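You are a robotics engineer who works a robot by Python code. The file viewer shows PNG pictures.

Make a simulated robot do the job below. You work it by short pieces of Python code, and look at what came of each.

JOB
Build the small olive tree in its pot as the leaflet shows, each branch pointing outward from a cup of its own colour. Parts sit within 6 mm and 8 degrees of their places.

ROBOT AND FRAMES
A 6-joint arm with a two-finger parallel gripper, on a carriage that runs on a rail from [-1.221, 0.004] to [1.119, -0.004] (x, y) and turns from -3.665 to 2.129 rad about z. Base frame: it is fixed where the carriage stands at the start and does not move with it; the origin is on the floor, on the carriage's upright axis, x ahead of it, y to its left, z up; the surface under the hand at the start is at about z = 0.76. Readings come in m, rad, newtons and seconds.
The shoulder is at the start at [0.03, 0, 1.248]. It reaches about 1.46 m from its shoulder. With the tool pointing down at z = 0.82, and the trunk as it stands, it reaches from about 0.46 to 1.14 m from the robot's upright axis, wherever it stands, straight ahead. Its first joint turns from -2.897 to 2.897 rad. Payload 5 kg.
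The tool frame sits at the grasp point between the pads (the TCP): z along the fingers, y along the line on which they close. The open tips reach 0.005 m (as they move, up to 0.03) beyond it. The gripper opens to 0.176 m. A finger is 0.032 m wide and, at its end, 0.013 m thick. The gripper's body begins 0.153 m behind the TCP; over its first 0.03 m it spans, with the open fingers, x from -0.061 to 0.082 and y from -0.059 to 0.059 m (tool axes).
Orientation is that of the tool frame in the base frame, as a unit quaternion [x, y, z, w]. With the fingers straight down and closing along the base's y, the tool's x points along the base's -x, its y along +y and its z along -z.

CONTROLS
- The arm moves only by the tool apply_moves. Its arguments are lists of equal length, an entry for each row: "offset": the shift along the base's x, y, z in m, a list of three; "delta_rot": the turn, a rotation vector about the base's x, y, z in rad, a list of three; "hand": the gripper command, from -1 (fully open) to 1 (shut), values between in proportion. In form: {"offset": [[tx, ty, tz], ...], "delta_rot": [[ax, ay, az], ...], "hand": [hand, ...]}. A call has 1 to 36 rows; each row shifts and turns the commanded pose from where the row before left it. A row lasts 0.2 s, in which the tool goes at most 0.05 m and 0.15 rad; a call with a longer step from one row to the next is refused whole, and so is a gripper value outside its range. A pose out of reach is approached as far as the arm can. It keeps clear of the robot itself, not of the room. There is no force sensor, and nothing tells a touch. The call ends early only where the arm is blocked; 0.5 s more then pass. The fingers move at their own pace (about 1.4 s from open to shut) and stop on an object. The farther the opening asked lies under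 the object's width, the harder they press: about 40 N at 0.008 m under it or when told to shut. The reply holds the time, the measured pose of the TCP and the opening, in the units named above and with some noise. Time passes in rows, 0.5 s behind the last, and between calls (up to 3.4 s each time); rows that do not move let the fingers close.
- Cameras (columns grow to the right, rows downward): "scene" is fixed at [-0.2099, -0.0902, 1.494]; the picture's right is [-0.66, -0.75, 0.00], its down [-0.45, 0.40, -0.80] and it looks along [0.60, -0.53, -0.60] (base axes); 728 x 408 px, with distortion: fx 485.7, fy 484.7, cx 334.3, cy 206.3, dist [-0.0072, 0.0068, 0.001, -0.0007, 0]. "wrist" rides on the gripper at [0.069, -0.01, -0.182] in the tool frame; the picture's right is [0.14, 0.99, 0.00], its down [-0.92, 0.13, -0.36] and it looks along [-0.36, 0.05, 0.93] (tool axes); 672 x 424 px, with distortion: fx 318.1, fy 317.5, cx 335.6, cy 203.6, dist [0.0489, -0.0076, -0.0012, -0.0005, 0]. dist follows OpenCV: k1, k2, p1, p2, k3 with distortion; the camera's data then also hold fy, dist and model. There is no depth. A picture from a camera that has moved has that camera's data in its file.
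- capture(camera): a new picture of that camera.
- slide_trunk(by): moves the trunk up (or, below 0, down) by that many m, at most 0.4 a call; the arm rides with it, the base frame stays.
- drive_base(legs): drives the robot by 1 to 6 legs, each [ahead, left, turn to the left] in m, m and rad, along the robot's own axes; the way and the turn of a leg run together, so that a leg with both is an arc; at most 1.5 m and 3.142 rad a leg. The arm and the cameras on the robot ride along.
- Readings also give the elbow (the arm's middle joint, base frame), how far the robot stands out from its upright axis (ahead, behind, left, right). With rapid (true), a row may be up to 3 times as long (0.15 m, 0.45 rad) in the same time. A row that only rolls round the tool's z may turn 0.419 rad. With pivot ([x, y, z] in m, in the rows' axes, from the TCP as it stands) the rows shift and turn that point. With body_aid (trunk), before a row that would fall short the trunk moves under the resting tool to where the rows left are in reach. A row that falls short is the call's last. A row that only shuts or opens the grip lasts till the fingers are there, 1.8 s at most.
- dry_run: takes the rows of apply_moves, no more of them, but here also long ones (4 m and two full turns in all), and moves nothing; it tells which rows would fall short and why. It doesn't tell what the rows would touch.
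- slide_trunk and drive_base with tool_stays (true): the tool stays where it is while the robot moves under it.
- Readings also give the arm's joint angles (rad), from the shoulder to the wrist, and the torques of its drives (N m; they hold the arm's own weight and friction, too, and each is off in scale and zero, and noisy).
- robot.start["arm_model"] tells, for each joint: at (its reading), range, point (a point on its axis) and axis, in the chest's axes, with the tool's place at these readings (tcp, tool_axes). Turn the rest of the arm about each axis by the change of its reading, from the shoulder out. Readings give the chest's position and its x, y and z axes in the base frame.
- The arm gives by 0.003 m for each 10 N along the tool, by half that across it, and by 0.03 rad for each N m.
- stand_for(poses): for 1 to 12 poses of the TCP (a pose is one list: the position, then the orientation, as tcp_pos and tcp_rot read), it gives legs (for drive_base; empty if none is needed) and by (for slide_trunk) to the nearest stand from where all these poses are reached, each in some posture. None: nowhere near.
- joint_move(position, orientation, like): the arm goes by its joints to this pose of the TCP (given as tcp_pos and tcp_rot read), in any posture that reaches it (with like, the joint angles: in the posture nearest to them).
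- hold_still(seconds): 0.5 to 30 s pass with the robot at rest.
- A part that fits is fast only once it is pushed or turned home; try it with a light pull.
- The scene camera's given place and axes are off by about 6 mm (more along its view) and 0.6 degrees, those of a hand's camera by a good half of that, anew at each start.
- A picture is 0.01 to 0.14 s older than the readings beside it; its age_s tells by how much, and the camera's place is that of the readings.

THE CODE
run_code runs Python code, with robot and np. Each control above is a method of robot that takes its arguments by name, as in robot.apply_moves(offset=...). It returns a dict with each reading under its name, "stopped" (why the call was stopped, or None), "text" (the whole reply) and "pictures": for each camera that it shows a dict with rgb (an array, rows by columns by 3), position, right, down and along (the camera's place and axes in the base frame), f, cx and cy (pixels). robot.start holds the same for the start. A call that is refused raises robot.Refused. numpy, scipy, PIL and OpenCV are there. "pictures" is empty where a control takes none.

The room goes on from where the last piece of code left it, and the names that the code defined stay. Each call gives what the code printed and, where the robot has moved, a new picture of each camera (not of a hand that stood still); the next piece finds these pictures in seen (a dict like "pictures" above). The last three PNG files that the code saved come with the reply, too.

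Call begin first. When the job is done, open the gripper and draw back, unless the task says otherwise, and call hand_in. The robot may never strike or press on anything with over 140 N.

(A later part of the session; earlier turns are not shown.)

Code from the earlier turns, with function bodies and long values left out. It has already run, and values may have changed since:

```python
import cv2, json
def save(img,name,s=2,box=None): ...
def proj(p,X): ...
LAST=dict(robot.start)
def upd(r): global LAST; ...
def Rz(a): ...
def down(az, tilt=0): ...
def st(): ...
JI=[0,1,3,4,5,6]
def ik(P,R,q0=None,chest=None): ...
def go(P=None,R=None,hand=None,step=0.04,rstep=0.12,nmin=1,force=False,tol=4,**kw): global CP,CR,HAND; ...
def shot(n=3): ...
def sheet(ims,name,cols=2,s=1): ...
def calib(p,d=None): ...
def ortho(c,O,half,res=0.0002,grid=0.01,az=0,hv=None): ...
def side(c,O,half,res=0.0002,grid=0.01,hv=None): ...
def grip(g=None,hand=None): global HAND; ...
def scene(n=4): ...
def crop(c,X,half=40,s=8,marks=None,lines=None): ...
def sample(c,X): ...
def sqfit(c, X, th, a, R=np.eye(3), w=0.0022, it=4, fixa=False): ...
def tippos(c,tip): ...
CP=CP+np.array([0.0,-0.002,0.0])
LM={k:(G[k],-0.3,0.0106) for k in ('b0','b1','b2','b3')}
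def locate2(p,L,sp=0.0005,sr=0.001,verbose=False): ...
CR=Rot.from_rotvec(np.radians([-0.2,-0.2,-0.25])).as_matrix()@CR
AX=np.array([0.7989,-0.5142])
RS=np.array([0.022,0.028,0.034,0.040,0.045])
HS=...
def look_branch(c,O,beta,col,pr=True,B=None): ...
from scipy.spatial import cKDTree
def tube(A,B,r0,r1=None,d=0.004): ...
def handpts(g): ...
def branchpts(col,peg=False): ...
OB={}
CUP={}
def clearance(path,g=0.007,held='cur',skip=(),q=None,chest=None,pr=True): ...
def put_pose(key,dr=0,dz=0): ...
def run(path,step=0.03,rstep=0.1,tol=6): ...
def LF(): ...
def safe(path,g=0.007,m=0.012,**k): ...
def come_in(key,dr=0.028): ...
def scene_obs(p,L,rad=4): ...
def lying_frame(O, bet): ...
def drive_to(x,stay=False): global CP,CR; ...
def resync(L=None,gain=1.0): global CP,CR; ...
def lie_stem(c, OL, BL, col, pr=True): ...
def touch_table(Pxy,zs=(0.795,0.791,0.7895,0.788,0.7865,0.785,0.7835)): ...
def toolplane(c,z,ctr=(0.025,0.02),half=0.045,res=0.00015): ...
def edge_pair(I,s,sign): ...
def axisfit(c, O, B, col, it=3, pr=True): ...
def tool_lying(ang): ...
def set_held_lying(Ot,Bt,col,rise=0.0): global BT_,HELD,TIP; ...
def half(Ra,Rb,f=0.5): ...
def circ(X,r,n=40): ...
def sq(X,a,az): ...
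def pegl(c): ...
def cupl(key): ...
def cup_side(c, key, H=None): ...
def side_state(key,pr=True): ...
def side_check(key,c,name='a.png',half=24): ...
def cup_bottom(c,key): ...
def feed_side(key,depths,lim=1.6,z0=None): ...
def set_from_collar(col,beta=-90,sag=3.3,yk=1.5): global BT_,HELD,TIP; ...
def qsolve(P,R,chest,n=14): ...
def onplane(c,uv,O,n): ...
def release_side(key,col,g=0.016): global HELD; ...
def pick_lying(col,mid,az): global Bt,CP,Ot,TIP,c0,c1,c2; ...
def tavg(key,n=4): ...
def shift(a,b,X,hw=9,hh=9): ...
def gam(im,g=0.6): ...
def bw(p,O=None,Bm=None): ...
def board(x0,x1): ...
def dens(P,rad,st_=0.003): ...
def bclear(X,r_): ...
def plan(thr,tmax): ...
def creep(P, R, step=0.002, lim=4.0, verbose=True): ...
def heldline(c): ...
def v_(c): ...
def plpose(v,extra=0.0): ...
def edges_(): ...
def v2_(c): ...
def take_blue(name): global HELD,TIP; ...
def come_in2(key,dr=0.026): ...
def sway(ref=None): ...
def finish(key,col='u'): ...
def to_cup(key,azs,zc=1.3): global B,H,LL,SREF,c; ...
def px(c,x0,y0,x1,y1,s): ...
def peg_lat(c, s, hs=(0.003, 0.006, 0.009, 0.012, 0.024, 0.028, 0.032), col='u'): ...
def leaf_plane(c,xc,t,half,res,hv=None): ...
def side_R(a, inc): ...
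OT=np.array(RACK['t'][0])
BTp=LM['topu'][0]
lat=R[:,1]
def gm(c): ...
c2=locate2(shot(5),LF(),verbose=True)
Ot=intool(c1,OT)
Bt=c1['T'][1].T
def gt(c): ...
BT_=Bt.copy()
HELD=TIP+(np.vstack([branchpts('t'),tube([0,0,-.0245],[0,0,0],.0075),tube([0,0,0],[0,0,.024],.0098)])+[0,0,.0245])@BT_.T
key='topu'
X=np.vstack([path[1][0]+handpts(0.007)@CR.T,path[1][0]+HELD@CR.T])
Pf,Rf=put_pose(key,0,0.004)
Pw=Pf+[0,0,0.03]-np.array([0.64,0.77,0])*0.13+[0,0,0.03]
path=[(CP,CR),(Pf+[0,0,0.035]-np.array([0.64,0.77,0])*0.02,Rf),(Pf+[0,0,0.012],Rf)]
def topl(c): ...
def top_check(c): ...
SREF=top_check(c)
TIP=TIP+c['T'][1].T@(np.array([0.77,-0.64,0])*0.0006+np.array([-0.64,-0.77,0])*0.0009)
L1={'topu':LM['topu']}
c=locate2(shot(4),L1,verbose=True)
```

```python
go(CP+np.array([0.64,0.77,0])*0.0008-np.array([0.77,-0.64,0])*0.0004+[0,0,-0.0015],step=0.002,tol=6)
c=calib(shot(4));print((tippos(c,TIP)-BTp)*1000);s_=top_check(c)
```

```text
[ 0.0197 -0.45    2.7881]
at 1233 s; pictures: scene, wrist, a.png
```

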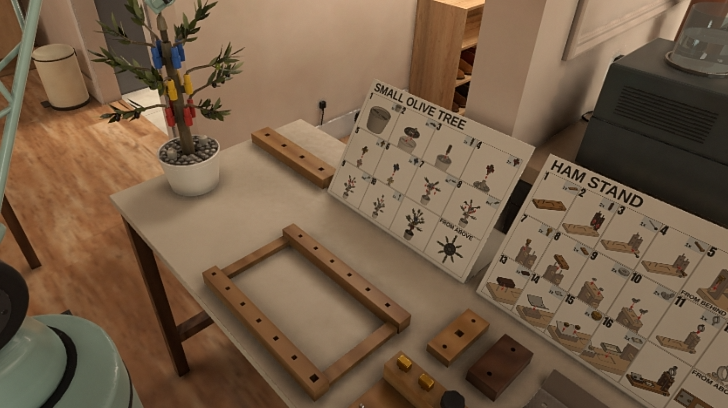

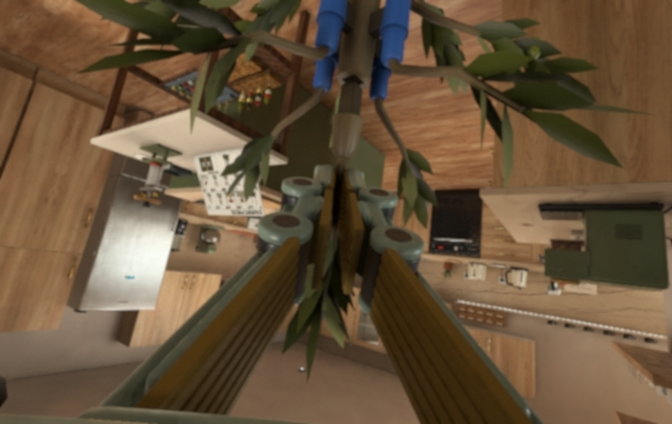

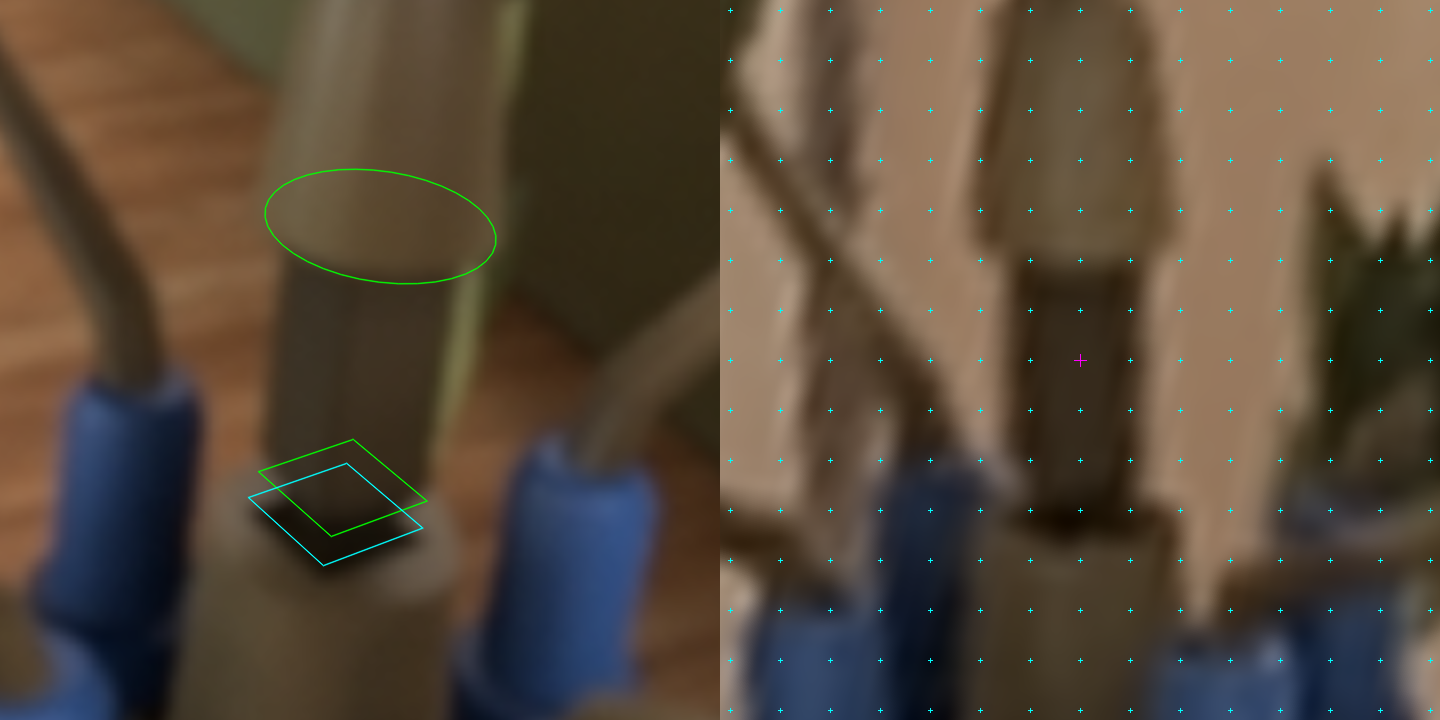

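```python
go(CP-np.array([0.77,-0.64,0])*0.0003+[0,0,-0.001],step=0.002,tol=6)
def feed_top(depths,z0,P0,lim=2.2):
    for d in depths:
        go(P0-[0,0,z0+d/1000],step=0.002,tol=8);c=calib(shot(2));q=(tippos(c,TIP)-BTp)*1000
        print('ask %.1f tip %s lag %.1f'%(d,q.round(1),q[2]+d),np.array(LAST['joint torques'])[JI],LAST['finger_gap'])
        if q[2]+d>lim: break
    return c
P0t=CP.copy();z0t=0.0028
c=feed_top((0,2,4,6),z0t,P0t);sway();s_=top_check(c)
```

```text
ask 0.0 tip [ 0.5  0.1 -0.2] lag -0.2 [ -1.83 -52.7  -23.47   2.18   1.83  -0.28] 0.0069
ask 2.0 tip [ 0.8 -0.4 -1.3] lag 0.7 [ -1.56 -50.   -24.16   1.66   1.01  -0.38] 0.0069
ask 4.0 tip [ 0.6 -0.2 -1.4] lag 2.6 [ -2.7  -44.86 -20.96   0.53  -0.33  -0.28] 0.0069
sway {'u1': [-0.07, 0.11], 'u2': [-0.07, 0.11], 'y2': [-0.0, 0.02], 'pot': [-0.02, -0.0]}
at 1236 s; pictures: scene, wrist, a.png
```

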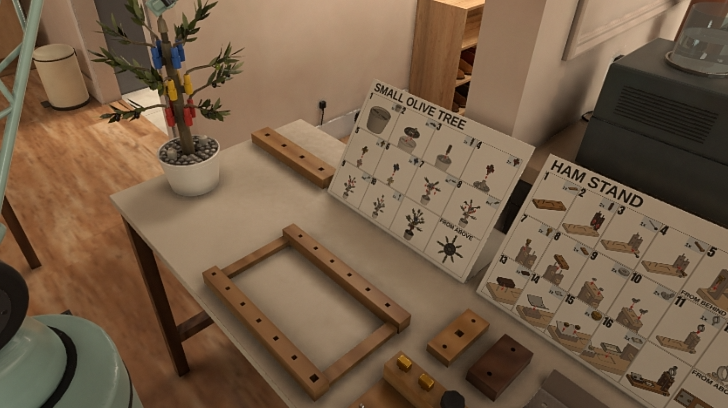

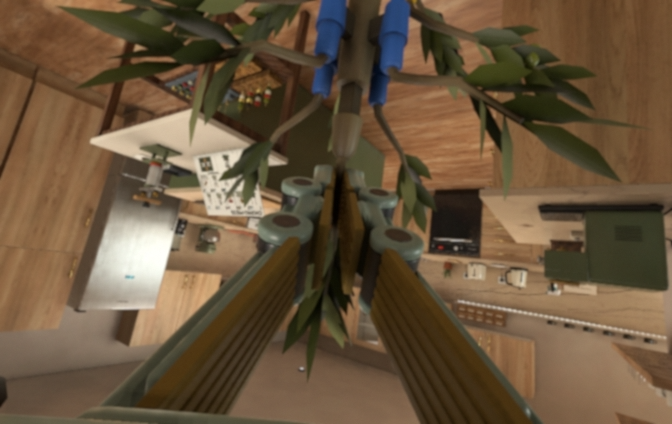

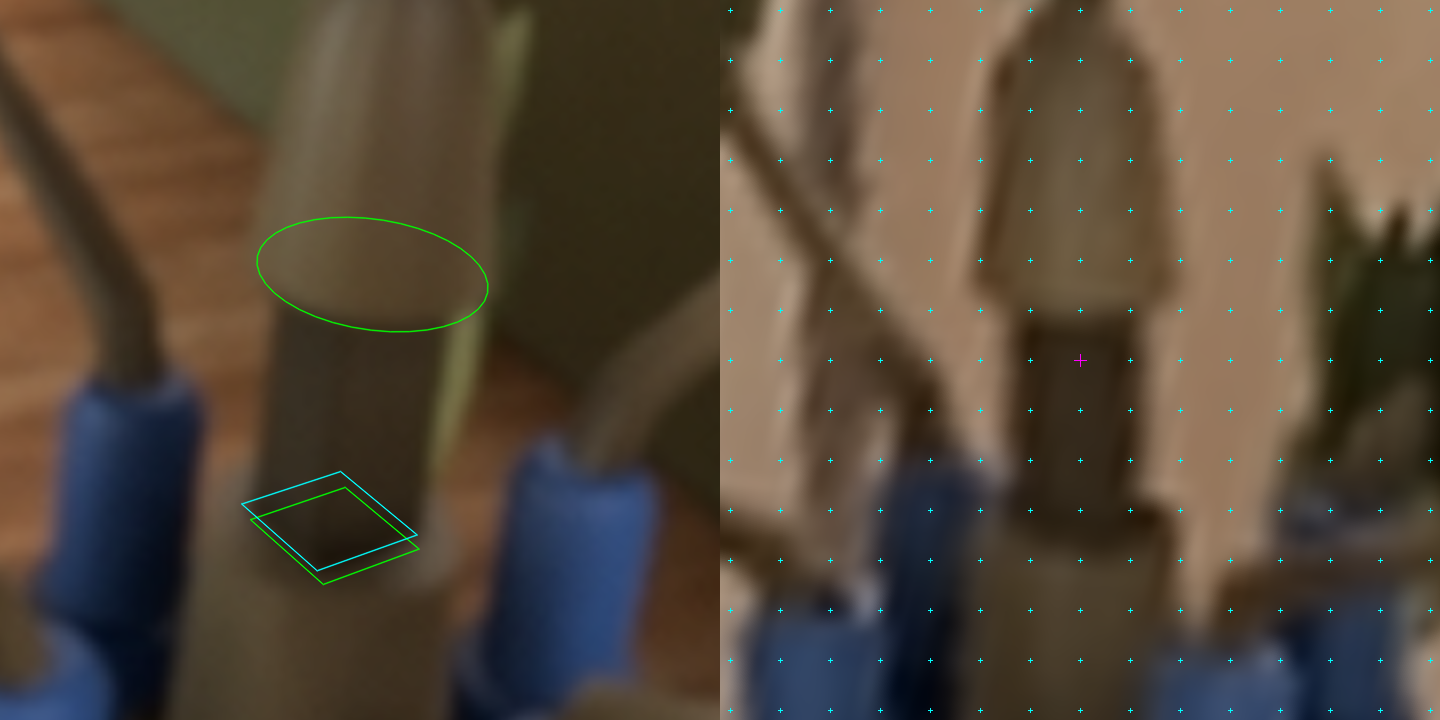

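```python
go(P0t+[0,0,0.002],step=0.002,tol=8);sway();go(P0t+[0,0,0.016],step=0.004,tol=8)
c=locate2(shot(8),L1,verbose=True);f=sqfit(c,BTp,5.5,0.0107,w=0.002);print(f)
def pegprof(c):
    T=tippos(c,TIP);Bw=c['T'][1]@BT_;d=T-c['position'];d=d-Bw[:,2]*(d@Bw[:,2]);d/=np.linalg.norm(d);e=np.cross(d,Bw[:,2])
    x=np.linspace(-0.01,0.01,101);I=np.mean([sample(c,T+Bw[:,2]*h+x[:,None]*e) for h in np.arange(0.004,0.016,0.001)],0)
    sq=np.array([[1,1,0],[-1,1,0],[-1,-1,0],[1,-1,0]])*0.0052@Bw.T
    return x,I,sq@e*1000,sq@d*1000
import io
from PIL import Image,ImageDraw
im=Image.new('RGB',(1000,500),'white');dr=ImageDraw.Draw(im)
for c_,colr in ((c,'red'),(c2,'blue')):
    x,I,se,sd=pegprof(c_);print(se.round(2),sd.round(2));g=I.mean(1)
    dr.line([(500+xx*50000,500-(gg-20)*5) for xx,gg in zip(x,g)],fill=colr,width=2)
for v in se: dr.line([(500+v*50,0),(500+v*50,500)],fill='green')
sheet([np.array(im),cv2.resize(gam(ortho(c,BTp,0.0125,0.00005,0.005,az=5.5),0.7),(500,500))[:,:],],'a.png',1,1) if False else None
save(np.hstack([np.array(im),cv2.resize(np.uint8(gam(ortho(c,BTp,0.0125,0.00005,0.005,az=5.5),0.7)),(500,500))]),'a.png')
```

```text
sway {'u1': [-0.12, 0.05], 'u2': [-0.1, 0.1], 'y2': [-0.02, 0.05], 'pot': [-0.02, -0.01]}
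locate2 ['topu'] res 0.02 [-0.7   0.41 -0.06] [0.01 0.01 0.  ]
(array([ 0.7988, -0.5142,  1.1302]), np.float64(3.323747376302195), np.float64(0.01073595725634346), np.float64(4.850120964525582e-05))
[ 0.33 -7.35 -0.33  7.35] [ 7.35  0.33 -7.35 -0.33]
[ 0.33 -7.35 -0.33  7.35] [ 7.35  0.33 -7.35 -0.33]
at 1238 s; pictures: scene, wrist
```

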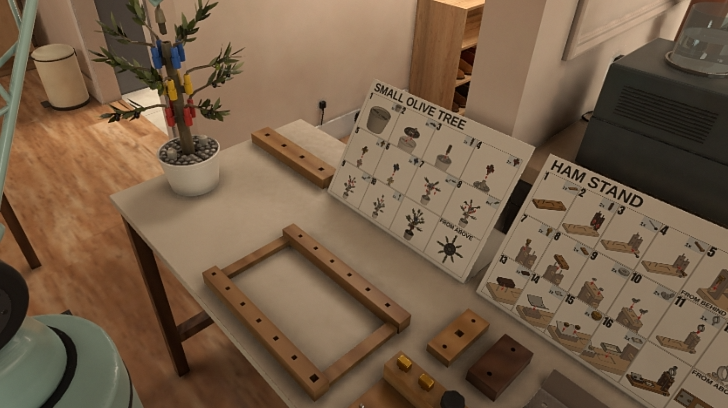

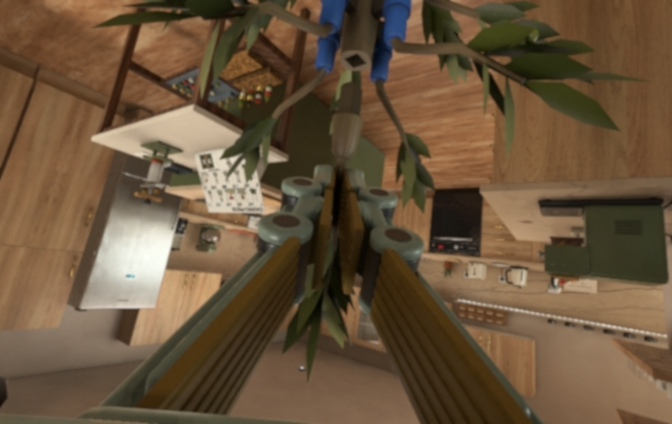

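```python
A1=np.array(im);A2=np.uint8(gam(ortho(c,BTp,0.0125,0.00005,0.005,az=5.5),0.7))[:500,:500]
Image.fromarray(np.hstack([A1,A2])).save('prof.png')
for c_ in (c,c2):
    x,I,se,sd=pegprof(c_);g=I.mean(1);print(np.round(g[::2]).astype(int).tolist())
```

```text
[80, 80, 80, 78, 75, 70, 63, 56, 51, 48, 47, 47, 47, 47, 47, 47, 47, 47, 46, 45, 45, 45, 47, 48, 50, 51, 51, 51, 51, 51, 51, 51, 51, 51, 51, 51, 51, 50, 50, 50, 50, 52, 56, 63, 71, 78, 82, 85, 84, 79, 73]
[84, 84, 82, 78, 70, 59, 48, 40, 36, 35, 35, 35, 35, 35, 35, 35, 35, 34, 34, 34, 34, 34, 36, 38, 41, 42, 44, 44, 44, 44, 44, 44, 44, 44, 44, 44, 44, 44, 44, 45, 49, 60, 75, 91, 105, 113, 118, 119, 119, 119, 119]
at 1238 s; pictures: prof.png
```

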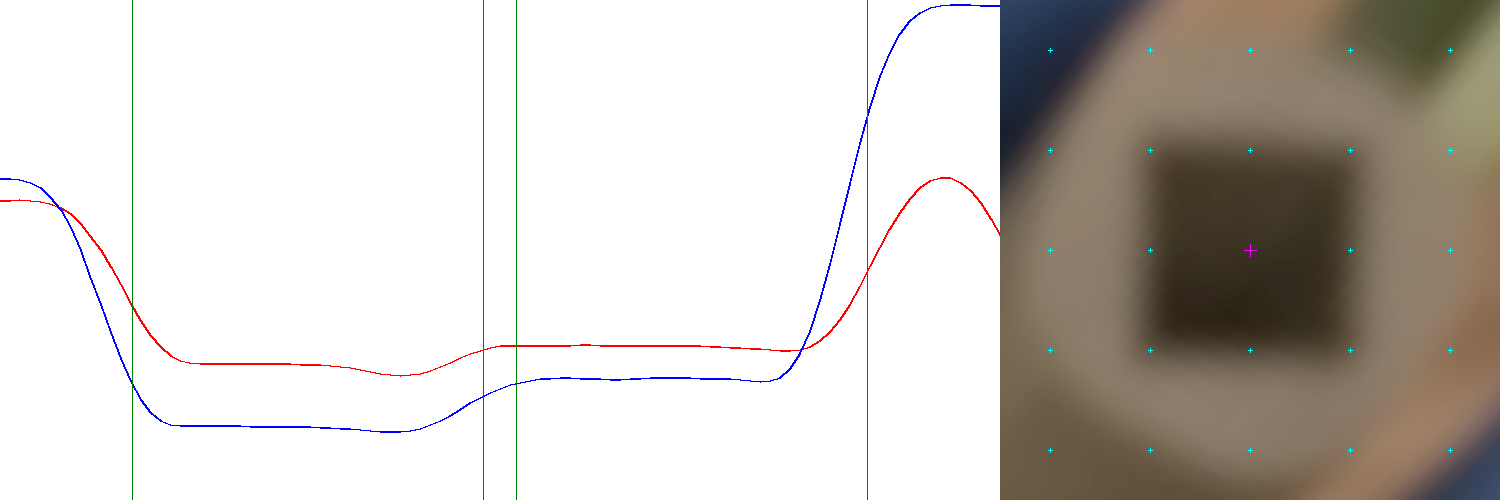

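```python
s3=scene(10)
for k_,r_,h_ in (('u1',0.09,0.07),('u3',0.09,0.07),('u2',0.09,0.07),('y1',0.1,0.06),('y2',0.1,0.06),('r1',0.12,0.05),('r2',0.12,0.05)):
    X=CUP[k_][0]+Rz(CUP[k_][1])@[r_,0,h_];Xr=np.r_[AX[:2],0]+Rz(-1)@(X-np.r_[AX[:2],0]);uv=proj(s3,np.array([X,Xr]))
    if uv[0,1]>9: print(k_,shift(SREF,s3,X,8,7),'for -1 deg:',(uv[1]-uv[0]).round(2))
sheet([crop(x_,[0.8,-0.514,1.1],75,5) for x_ in (SREF,s3)],'a.png',2,1)
```

```text
u1 [0.01 0.01] for -1 deg: [-0.51 -0.24]
u2 [-0.51  0.09] for -1 deg: [-0.9   0.25]
y1 [-0.06 -0.01] for -1 deg: [-1.15  0.01]
y2 [-0.05  0.18] for -1 deg: [-0.14  0.38]
r1 [-0.16 -0.13] for -1 deg: [-0.6  -0.39]
r2 [-0.32  0.15] for -1 deg: [-1.01  0.41]
at 1238 s; pictures: a.png
```

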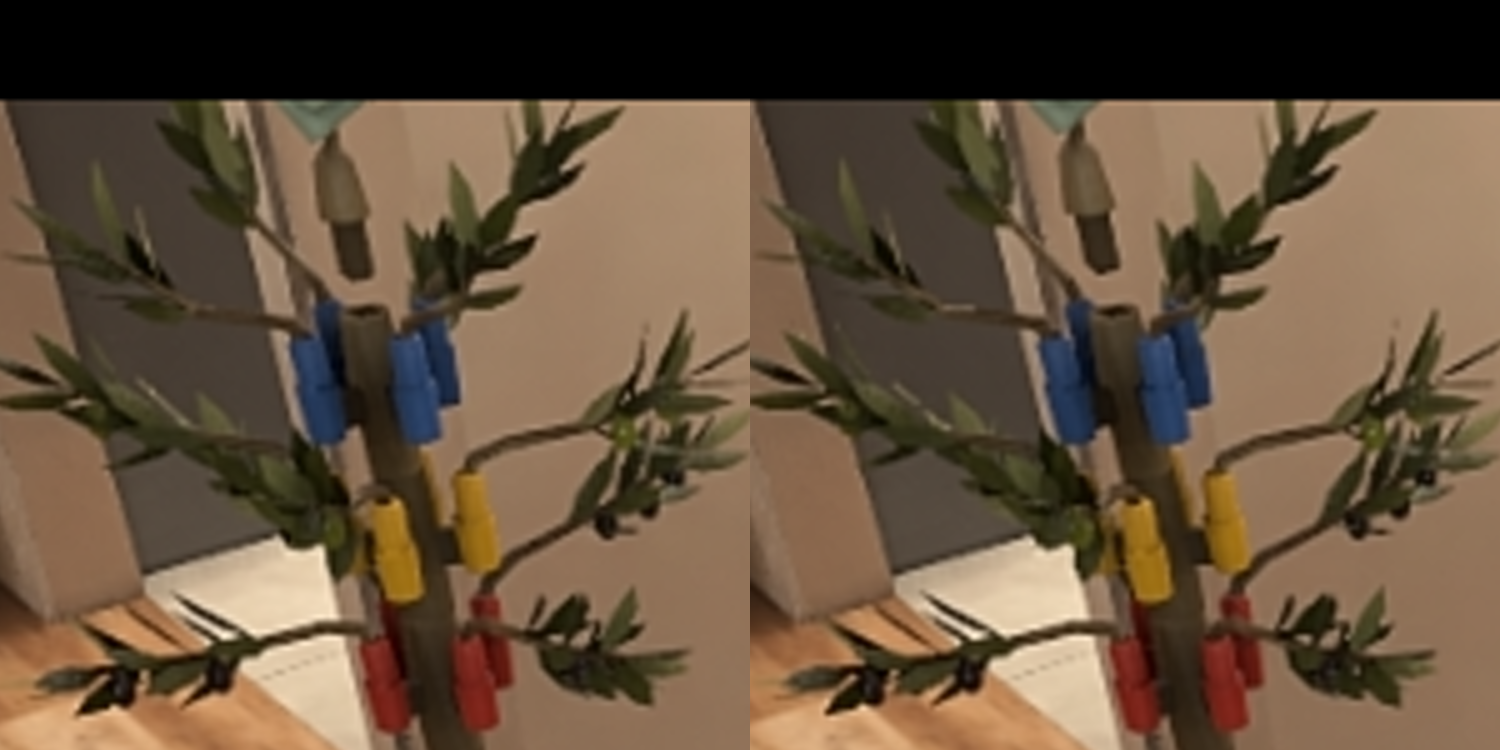

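```python
Tw=CP+CR@TIP;Rn=Rz(2.5)@CR;BT_=BT_@Rz(-2.5)
go(Tw-Rn@TIP,Rn,step=0.002,tol=8);c=locate2(shot(4),L1,verbose=True);d=(tippos(c,TIP)-BTp);print(d*1000)
go(CP-[d[0]*0.7,d[1]*0.7,d[2]-0.004],step=0.003,tol=8)
c=calib(shot(4));print((tippos(c,TIP)-BTp)*1000);SREF=top_check(c)
```

```text
locate2 ['topu'] res 0.03 [-0.44  0.63  0.3 ] [0.01 0.01 0.  ]
[ 0.7158  0.4469 17.9768]
[-0.9075 -0.6626  4.5792]
at 1240 s; pictures: scene, wrist, a.png
```

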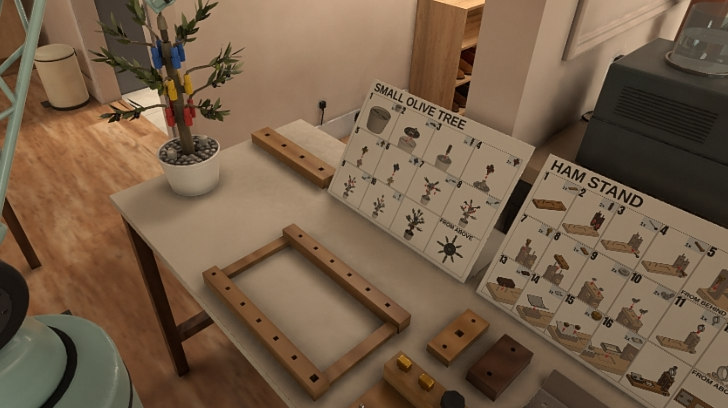

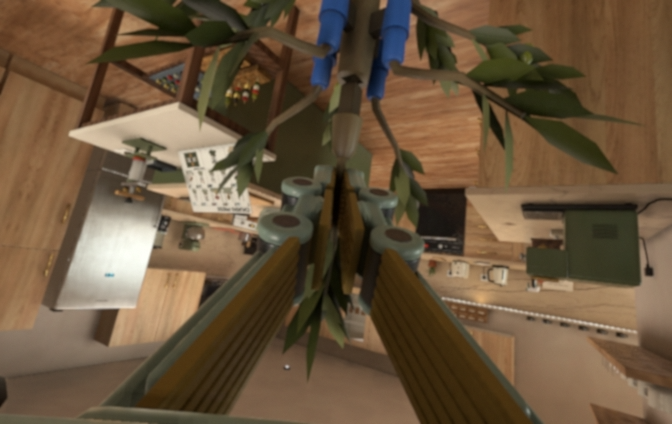

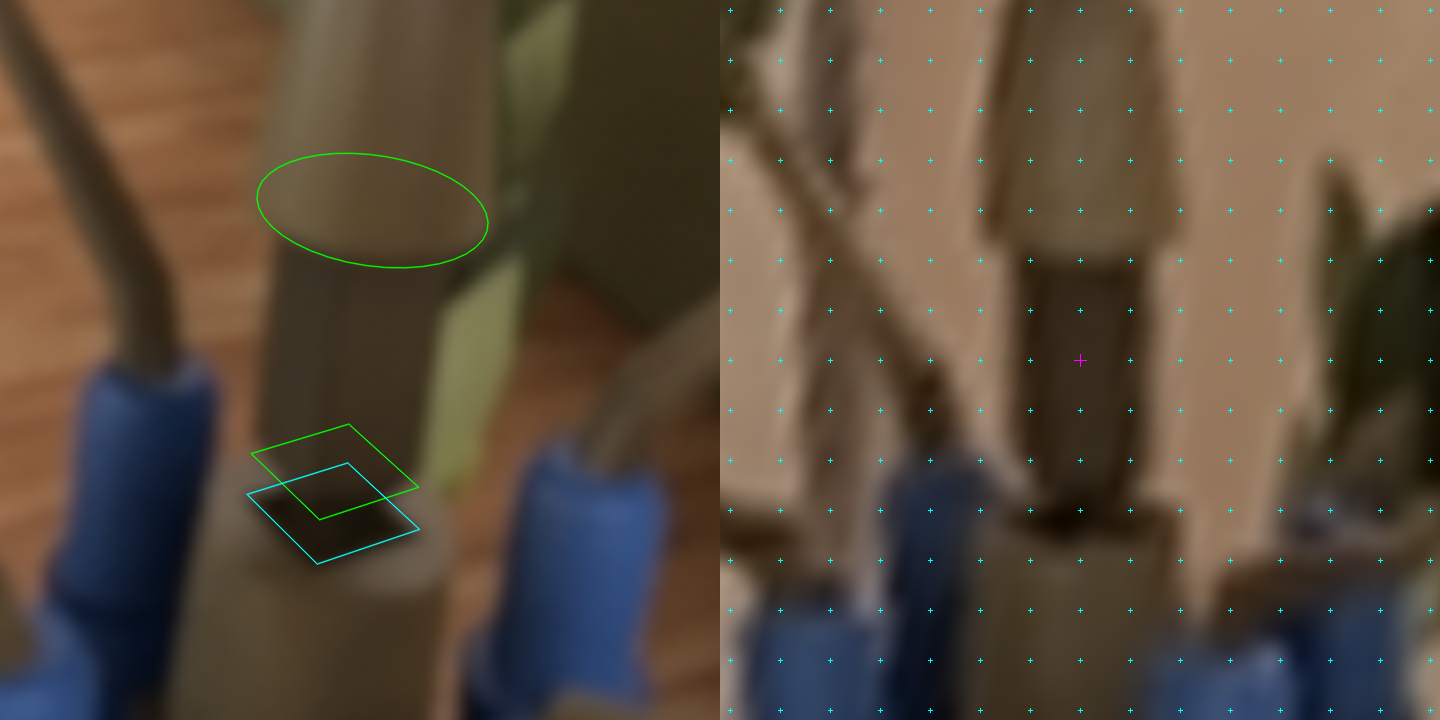

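```python
go(CP+np.array([0.64,0.77,0])*0.0006+[0,0,-0.002],step=0.002,tol=6)
P0t=CP.copy();z0t=0.0024
c=feed_top((0,2,3.5,5,7),z0t,P0t,lim=1.8);sway();s_=top_check(c)
```

```text
ask 0.0 tip [-1.  -1.2 -0.2] lag -0.2 [ -1.59 -51.76 -24.4    2.32   1.98  -0.19] 0.0069
ask 2.0 tip [ 0.2  0.3 -3.1] lag -1.1 [ -1.29 -52.11 -27.02   2.32   1.9    0.01] 0.0069
ask 3.5 tip [-0.7 -0.9 -3.6] lag -0.1 [ -2.16 -52.25 -23.54   2.44   2.    -0.14] 0.0069
ask 5.0 tip [ 0.3 -1.4 -5.5] lag -0.5 [ -1.8  -51.76 -24.21   2.38   1.81  -0.24] 0.0069
ask 7.0 tip [ 0.1 -1.3 -6.9] lag 0.1 [ -1.71 -52.59 -23.63   2.29   1.74  -0.12] 0.0069
sway {'u1': [-0.05, 0.03], 'u2': [0.0, 0.01], 'y2': [-0.03, 0.0], 'pot': [0.01, 0.01]}
at 1244 s; pictures: scene, wrist, a.png
```

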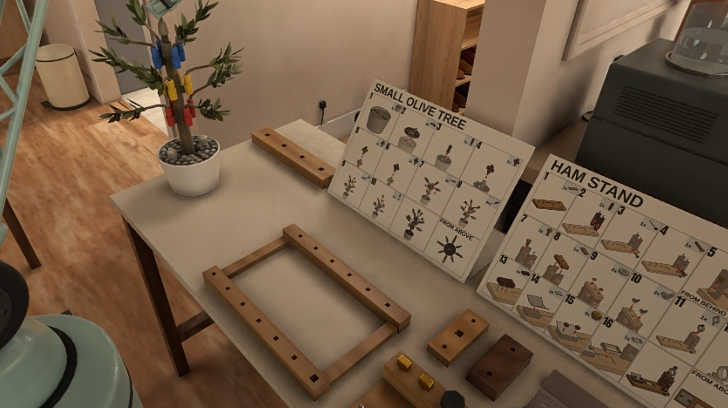

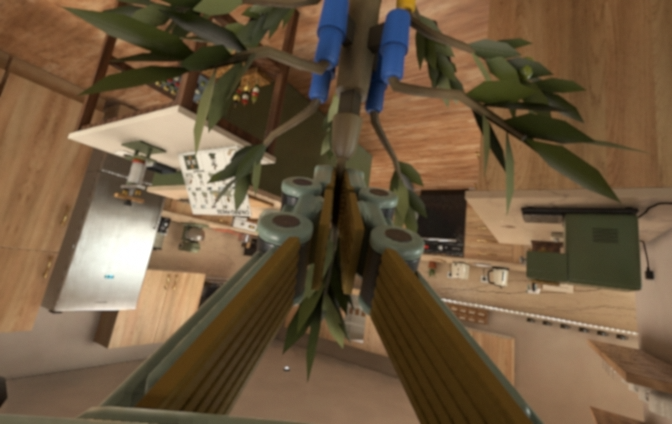

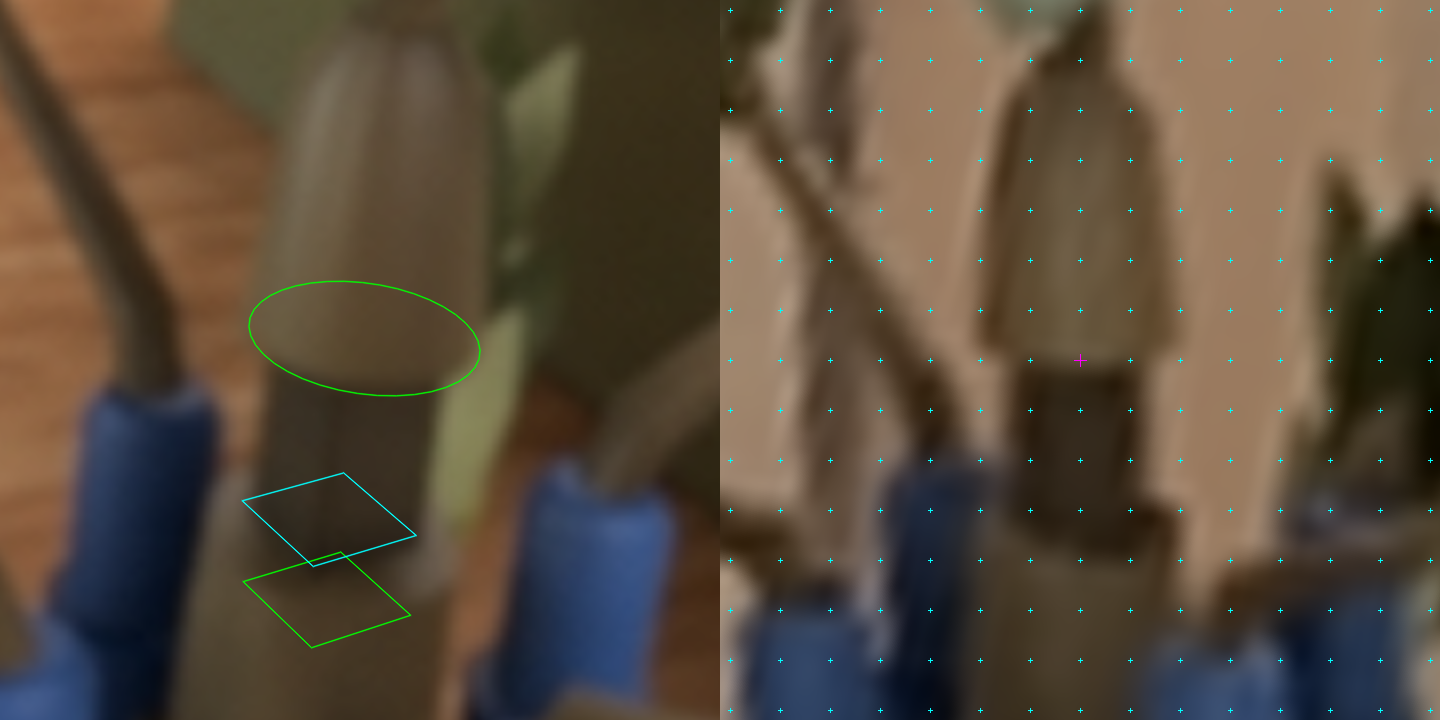

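```python
c=feed_top((10,13,16,19,21,22.5),z0t,P0t,lim=2.0);sway();s_=top_check(c)
```

```text
ask 10.0 tip [ -0.1  -0.4 -11. ] lag -1.0 [ -0.67 -53.34 -24.57   2.67   1.86  -0.14] 0.0069
ask 13.0 tip [  0.4   0.3 -12.4] lag 0.6 [ -2.73 -52.43 -24.19   2.     2.01  -0.11] 0.0069
ask 16.0 tip [  0.4  -0.8 -15.8] lag 0.2 [ -2.57 -52.33 -24.52   2.35   2.08  -0.02] 0.0069
ask 19.0 tip [  0.   -0.6 -18.9] lag 0.1 [ -0.71 -54.68 -25.36   2.38   2.03  -0.1 ] 0.0069
ask 21.0 tip [ -0.1   0.2 -20.9] lag 0.1 [ -1.51 -53.38 -24.21   2.47   2.19  -0.38] 0.0069
ask 22.5 tip [ -0.4  -0.9 -24.2] lag -1.7 [ -0.8  -54.02 -25.54   2.37   2.19  -0.29] 0.0069
sway {'u1': [-0.15, 0.06], 'u2': [-0.08, 0.08], 'y2': [0.01, 0.02], 'pot': [0.0, 0.01]}
at 1248 s; pictures: scene, wrist, a.png
```

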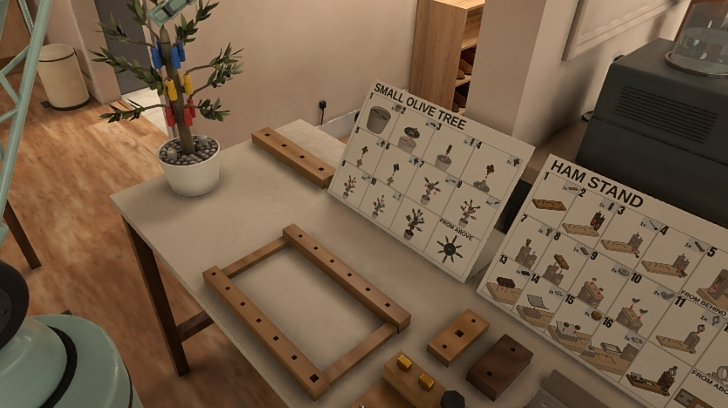

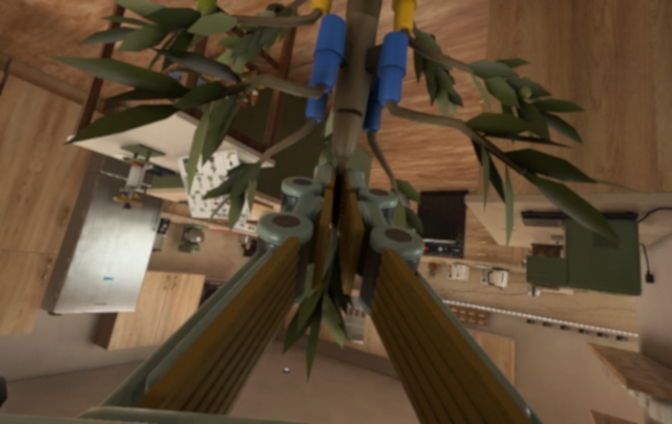

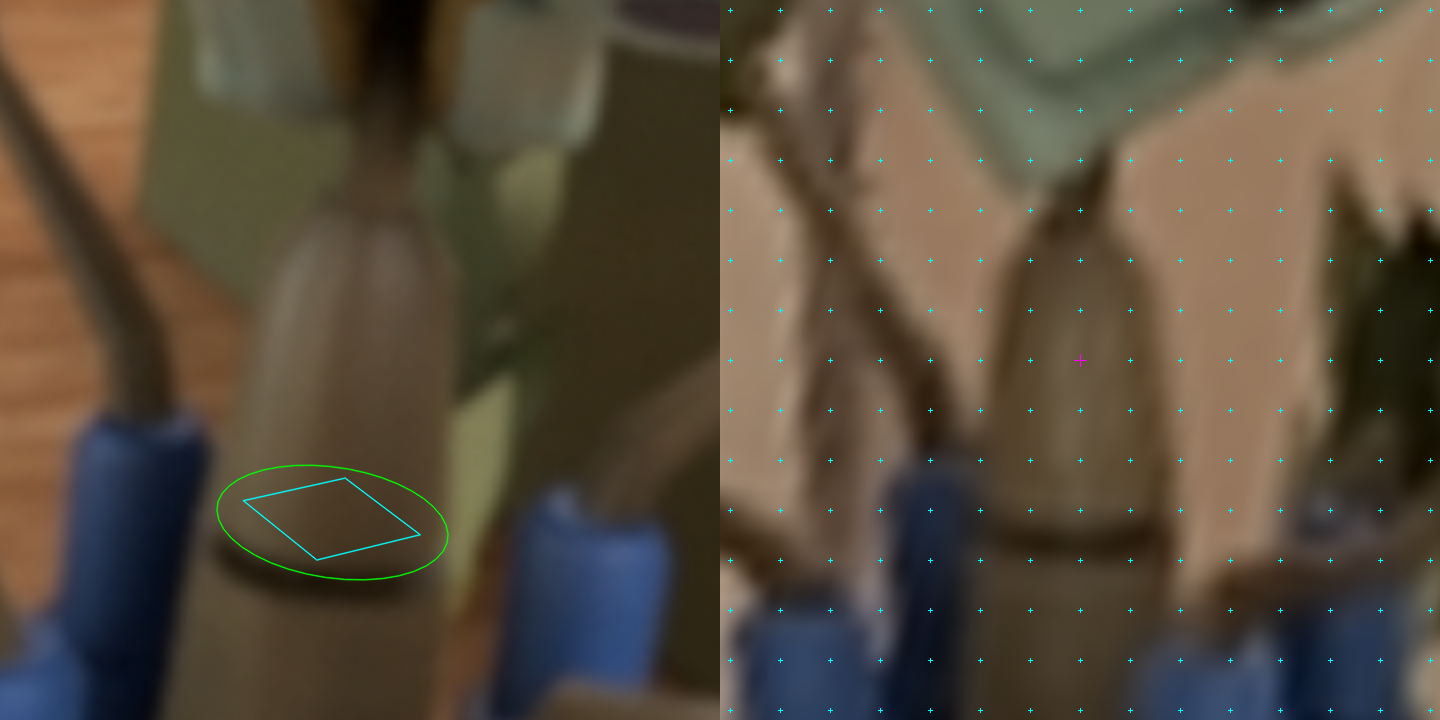

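```python
c=feed_top((23.8,24.8),z0t,P0t,lim=1.5);s1=scene(8);ca=calib(shot(4))
grip(0.018);HELD=None;upd(robot.hold_still(seconds=0.5))
OB['br_top']=BTp+branchpts('t')
path=[(CP,CR),(CP-CR[:,2]*0.025,CR),(CP-CR[:,2]*0.09,CR)];clearance(path,0.018,skip=('br_top',))
go(*path[1],step=0.006,tol=7);cb=calib(shot(4));go(*path[2],step=0.02,tol=7);s2=scene(8)
sheet([np.rot90(crop(x_,BTp+[0,0,0.01],35,7),2).copy() for x_ in (ca,cb)]+[side(x_,BTp+[0,0,0.01],0.0245,0.0001,0.005) for x_ in (s1,s2)],'a.png',2,1)
```

```text
ask 23.8 tip [  0.3  -0.9 -23.3] lag 0.5 [ -1.61 -53.19 -25.03   2.41   2.18  -0.21] 0.0069
ask 24.8 tip [ -0.6  -0.7 -24.1] lag 0.7 [ -1.06 -52.81 -23.46   2.5    2.21  -0.27] 0.0069
clear: {'hand-tree': (39, [0.787, -0.529, 1.198]), 'hand-br_u3': (19, [0.774, -0.546, 1.212]), 'hand-br_u2': (20, [0.787, -0.529, 1.198])} min|q6| 1.69 q end [ 1.34  0.55  0.    1.46  0.73  1.82 -2.36]
at 1253 s; pictures: scene, wrist, a.png
```

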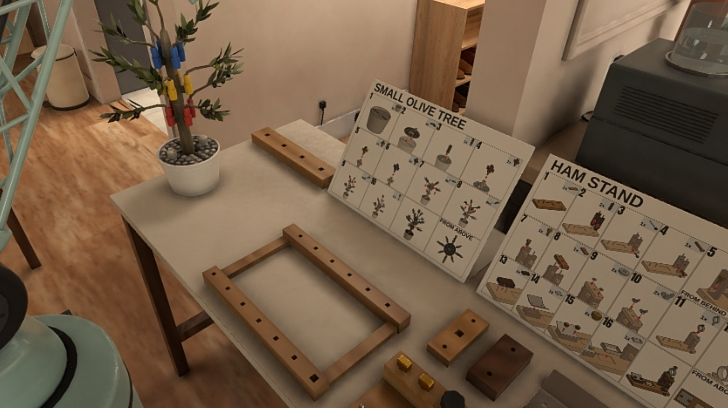

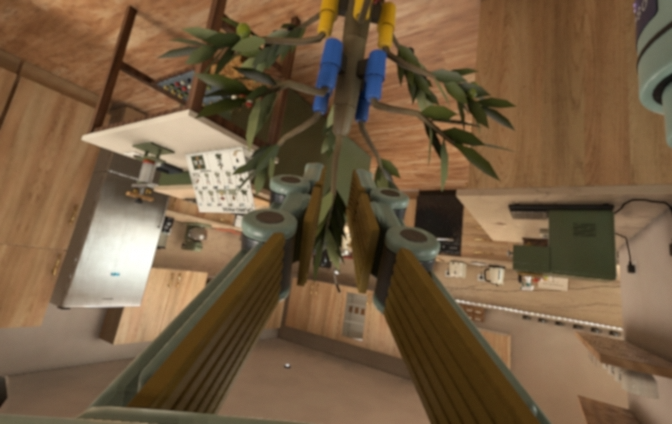

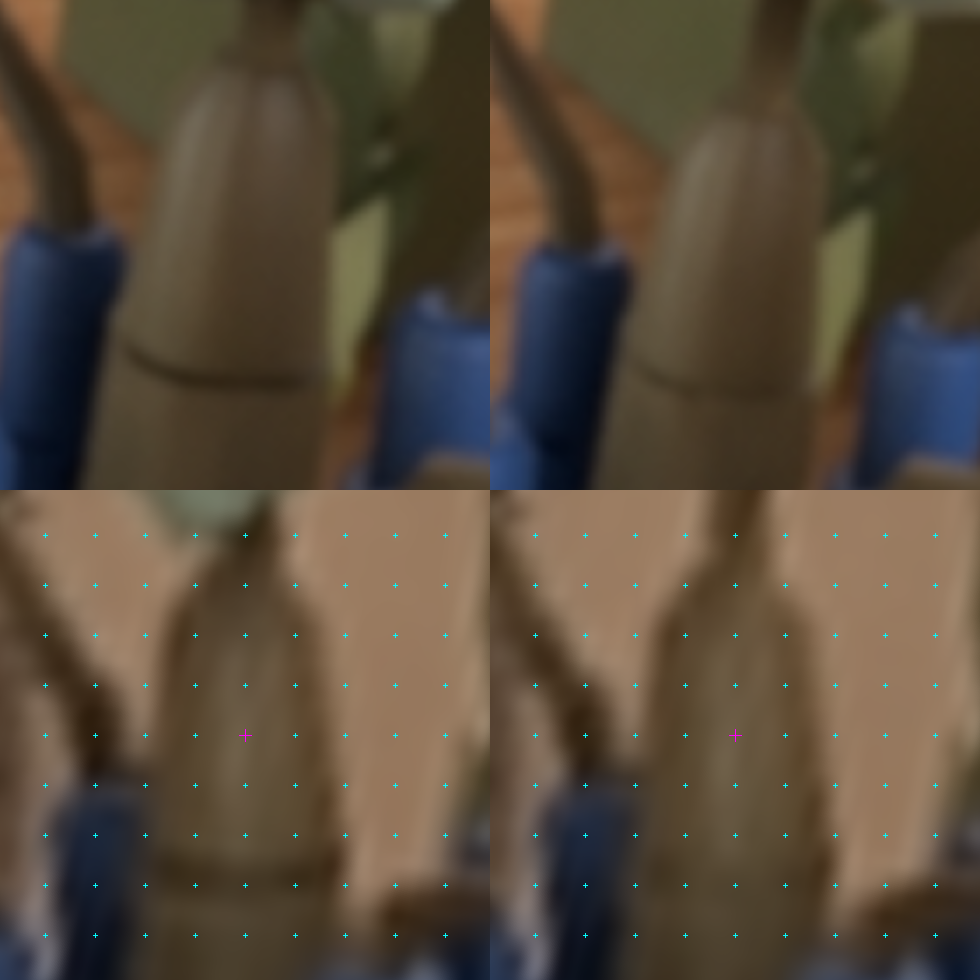

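```python
path=[(CP,CR),(CP+[-0.06,-0.05,0.03],CR),(np.array([0.6,-0.6,1.3]),down(230,-20)),(np.array([0.62,-0.56,1.36]),down(185,0)),(np.array([0.83,-0.50,1.37]),down(185,-5))]
safe(path,0.018,m=0.015);run(path,step=0.03);grip(0.15);cT=calib(shot(5))
sheet([gam(ortho(cT,[0.7989,-0.5142,1.08],0.23,0.00046,1.0,az=5.5),0.85)],'a.png',1,1)
path=[(CP,CR),(np.array([0.62,-0.56,1.37]),down(185,0)),(np.array([0.5,-0.6,1.2]),down(190,-15))];grip(0.1);safe(path,0.1,m=0.02);run(path,step=0.03);st()
s2=scene(10);save(gam(np.uint8(np.clip(s2['rgb'],0,255))[0:210,70:280],0.85),'b.png',4)
```

```text
clear: {'hand-br_u2': (38, [0.737, -0.588, 1.246]), 'hand-br_top': (34, [0.737, -0.588, 1.246])} min|q6| 1.48 q end [ 0.89  0.2   0.    1.41  0.07  1.48 -0.98]
clear: {} min|q6| 1.19 q end [ 1.53  0.19  0.    1.81  0.28  1.19 -1.82]
tcp [ 0.4993 -0.6016  1.1994] err mm [-0.7 -1.6 -0.6] deg [-0.23 -0.6   0.03] gap 0.0997 q [1.541, 0.195, 0.0, 1.815, 0.291, 1.182, -1.834] t 1266.3
at 1266 s; pictures: scene, wrist, a.png, b.png
```

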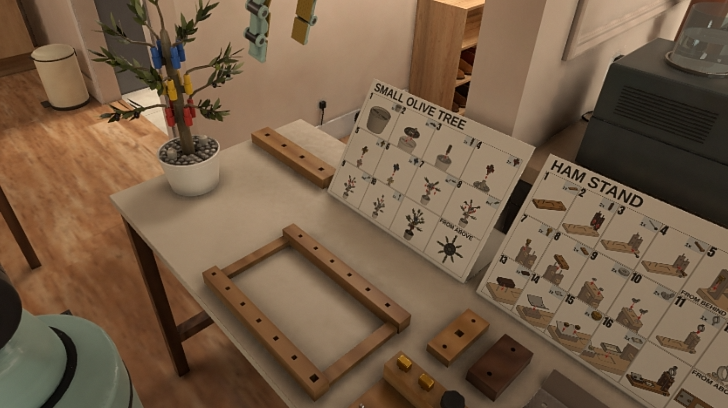

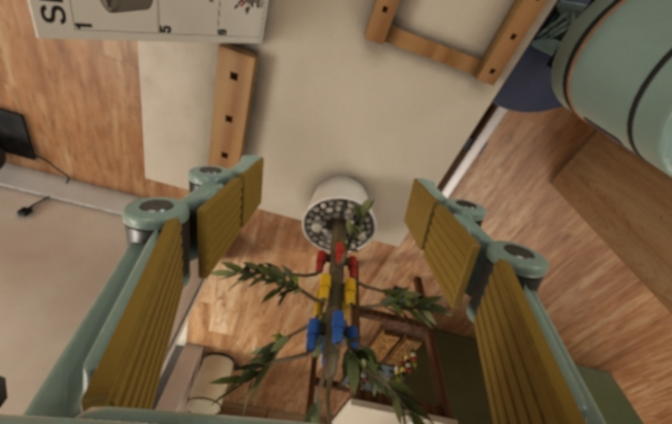

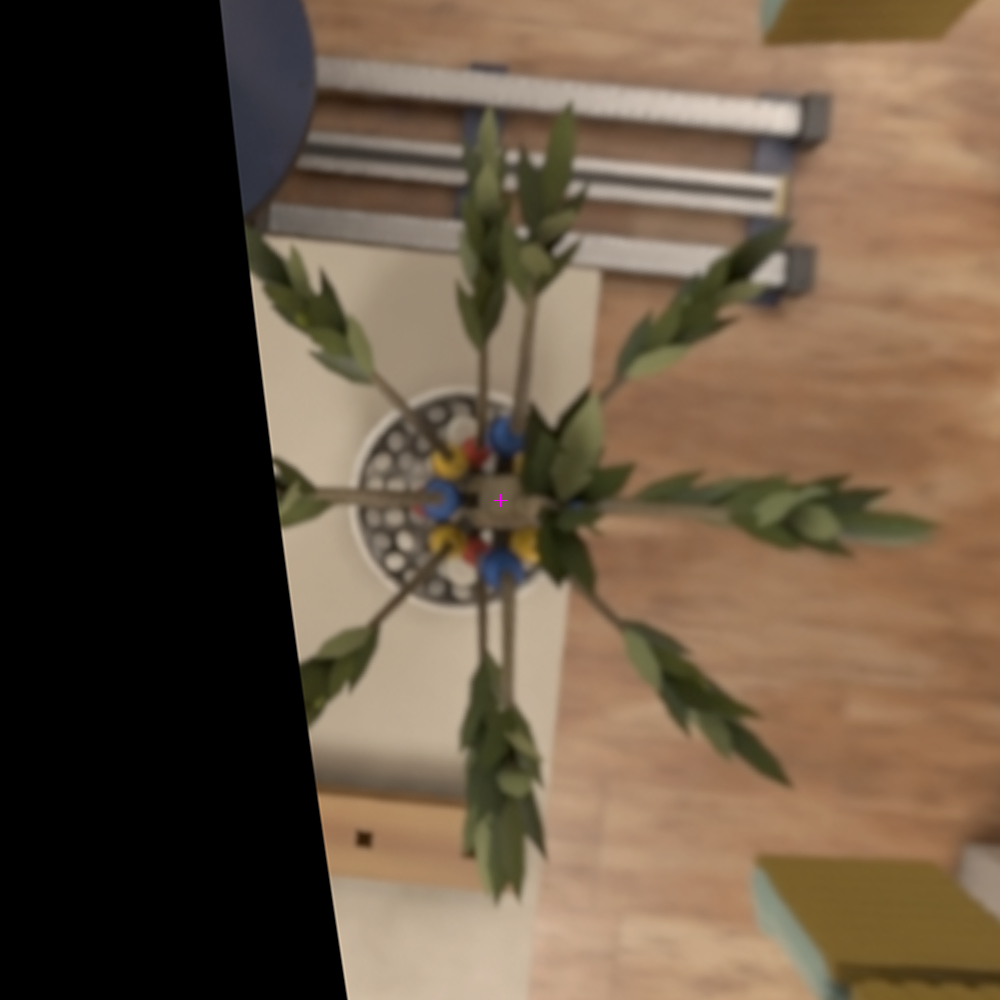

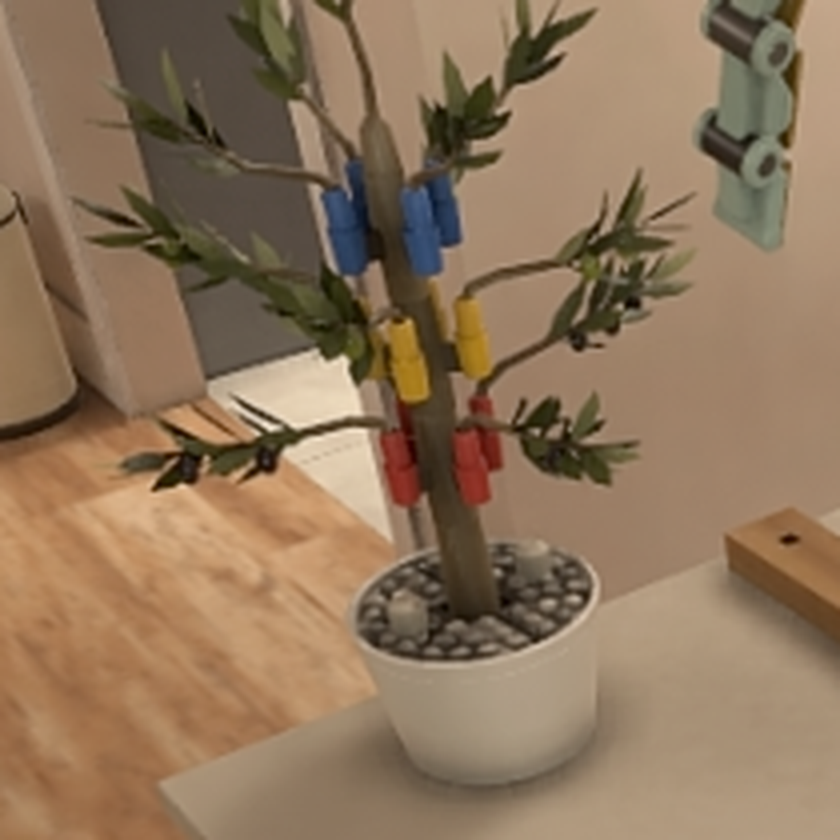

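```python
import inspect
print(RS,HS)
for k in ['u0','u1','u2','u3']:
    try:
        print(k,end=' '); look_branch(cT,CUP[k][0],CUP[k][1],'u')
    except Exception as e: print('err',e)
print(cT['position'])
save(cT['rgb'],'top.png',2)
```

```text
[0.022 0.028 0.034 0.04  0.045] {'r': array([0.0355, 0.037 , 0.038 , 0.0385, 0.039 ]), 'y': array([0.035, 0.037, 0.039, 0.04 , 0.041]), 'u': array([0.035, 0.038, 0.041, 0.044, 0.046])}
u0 stem [2.01 2.96 1.69 1.48 1.52] yaw -1.3 collar [ 1.47  2.48 21.  ] rad 8.55 e 1.06 in tool: stem y -7.61 collar [ 21.4   -7.19 241.45]
u1 stem [-2.51 -2.7  -2.9  -3.38 -3.51] yaw -2.7 collar [-2.55  2.75 21.  ] rad 8.18 e 0.51 in tool: stem y 48.96 collar [ 54.61  16.38 238.57]
u2 stem [-0.04 -2.88 -3.99 -1.61 -1.26] yaw 0.0 collar [ 1.7   0.06 21.  ] rad 8.82 e 0.61 in tool: stem y -8.90 collar [ 82.11 -10.3  236.21]
u3 stem [-3.7  -4.13 -4.44 -4.17 -1.44] yaw -1.6 collar [ 0.05 -5.22 21.  ] rad 8.62 e 0.56 in tool: stem y -68.90 collar [ 56.57 -38.95 238.43]
[ 0.745  -0.5185  1.5429]
at 1266 s; pictures: top.png
```

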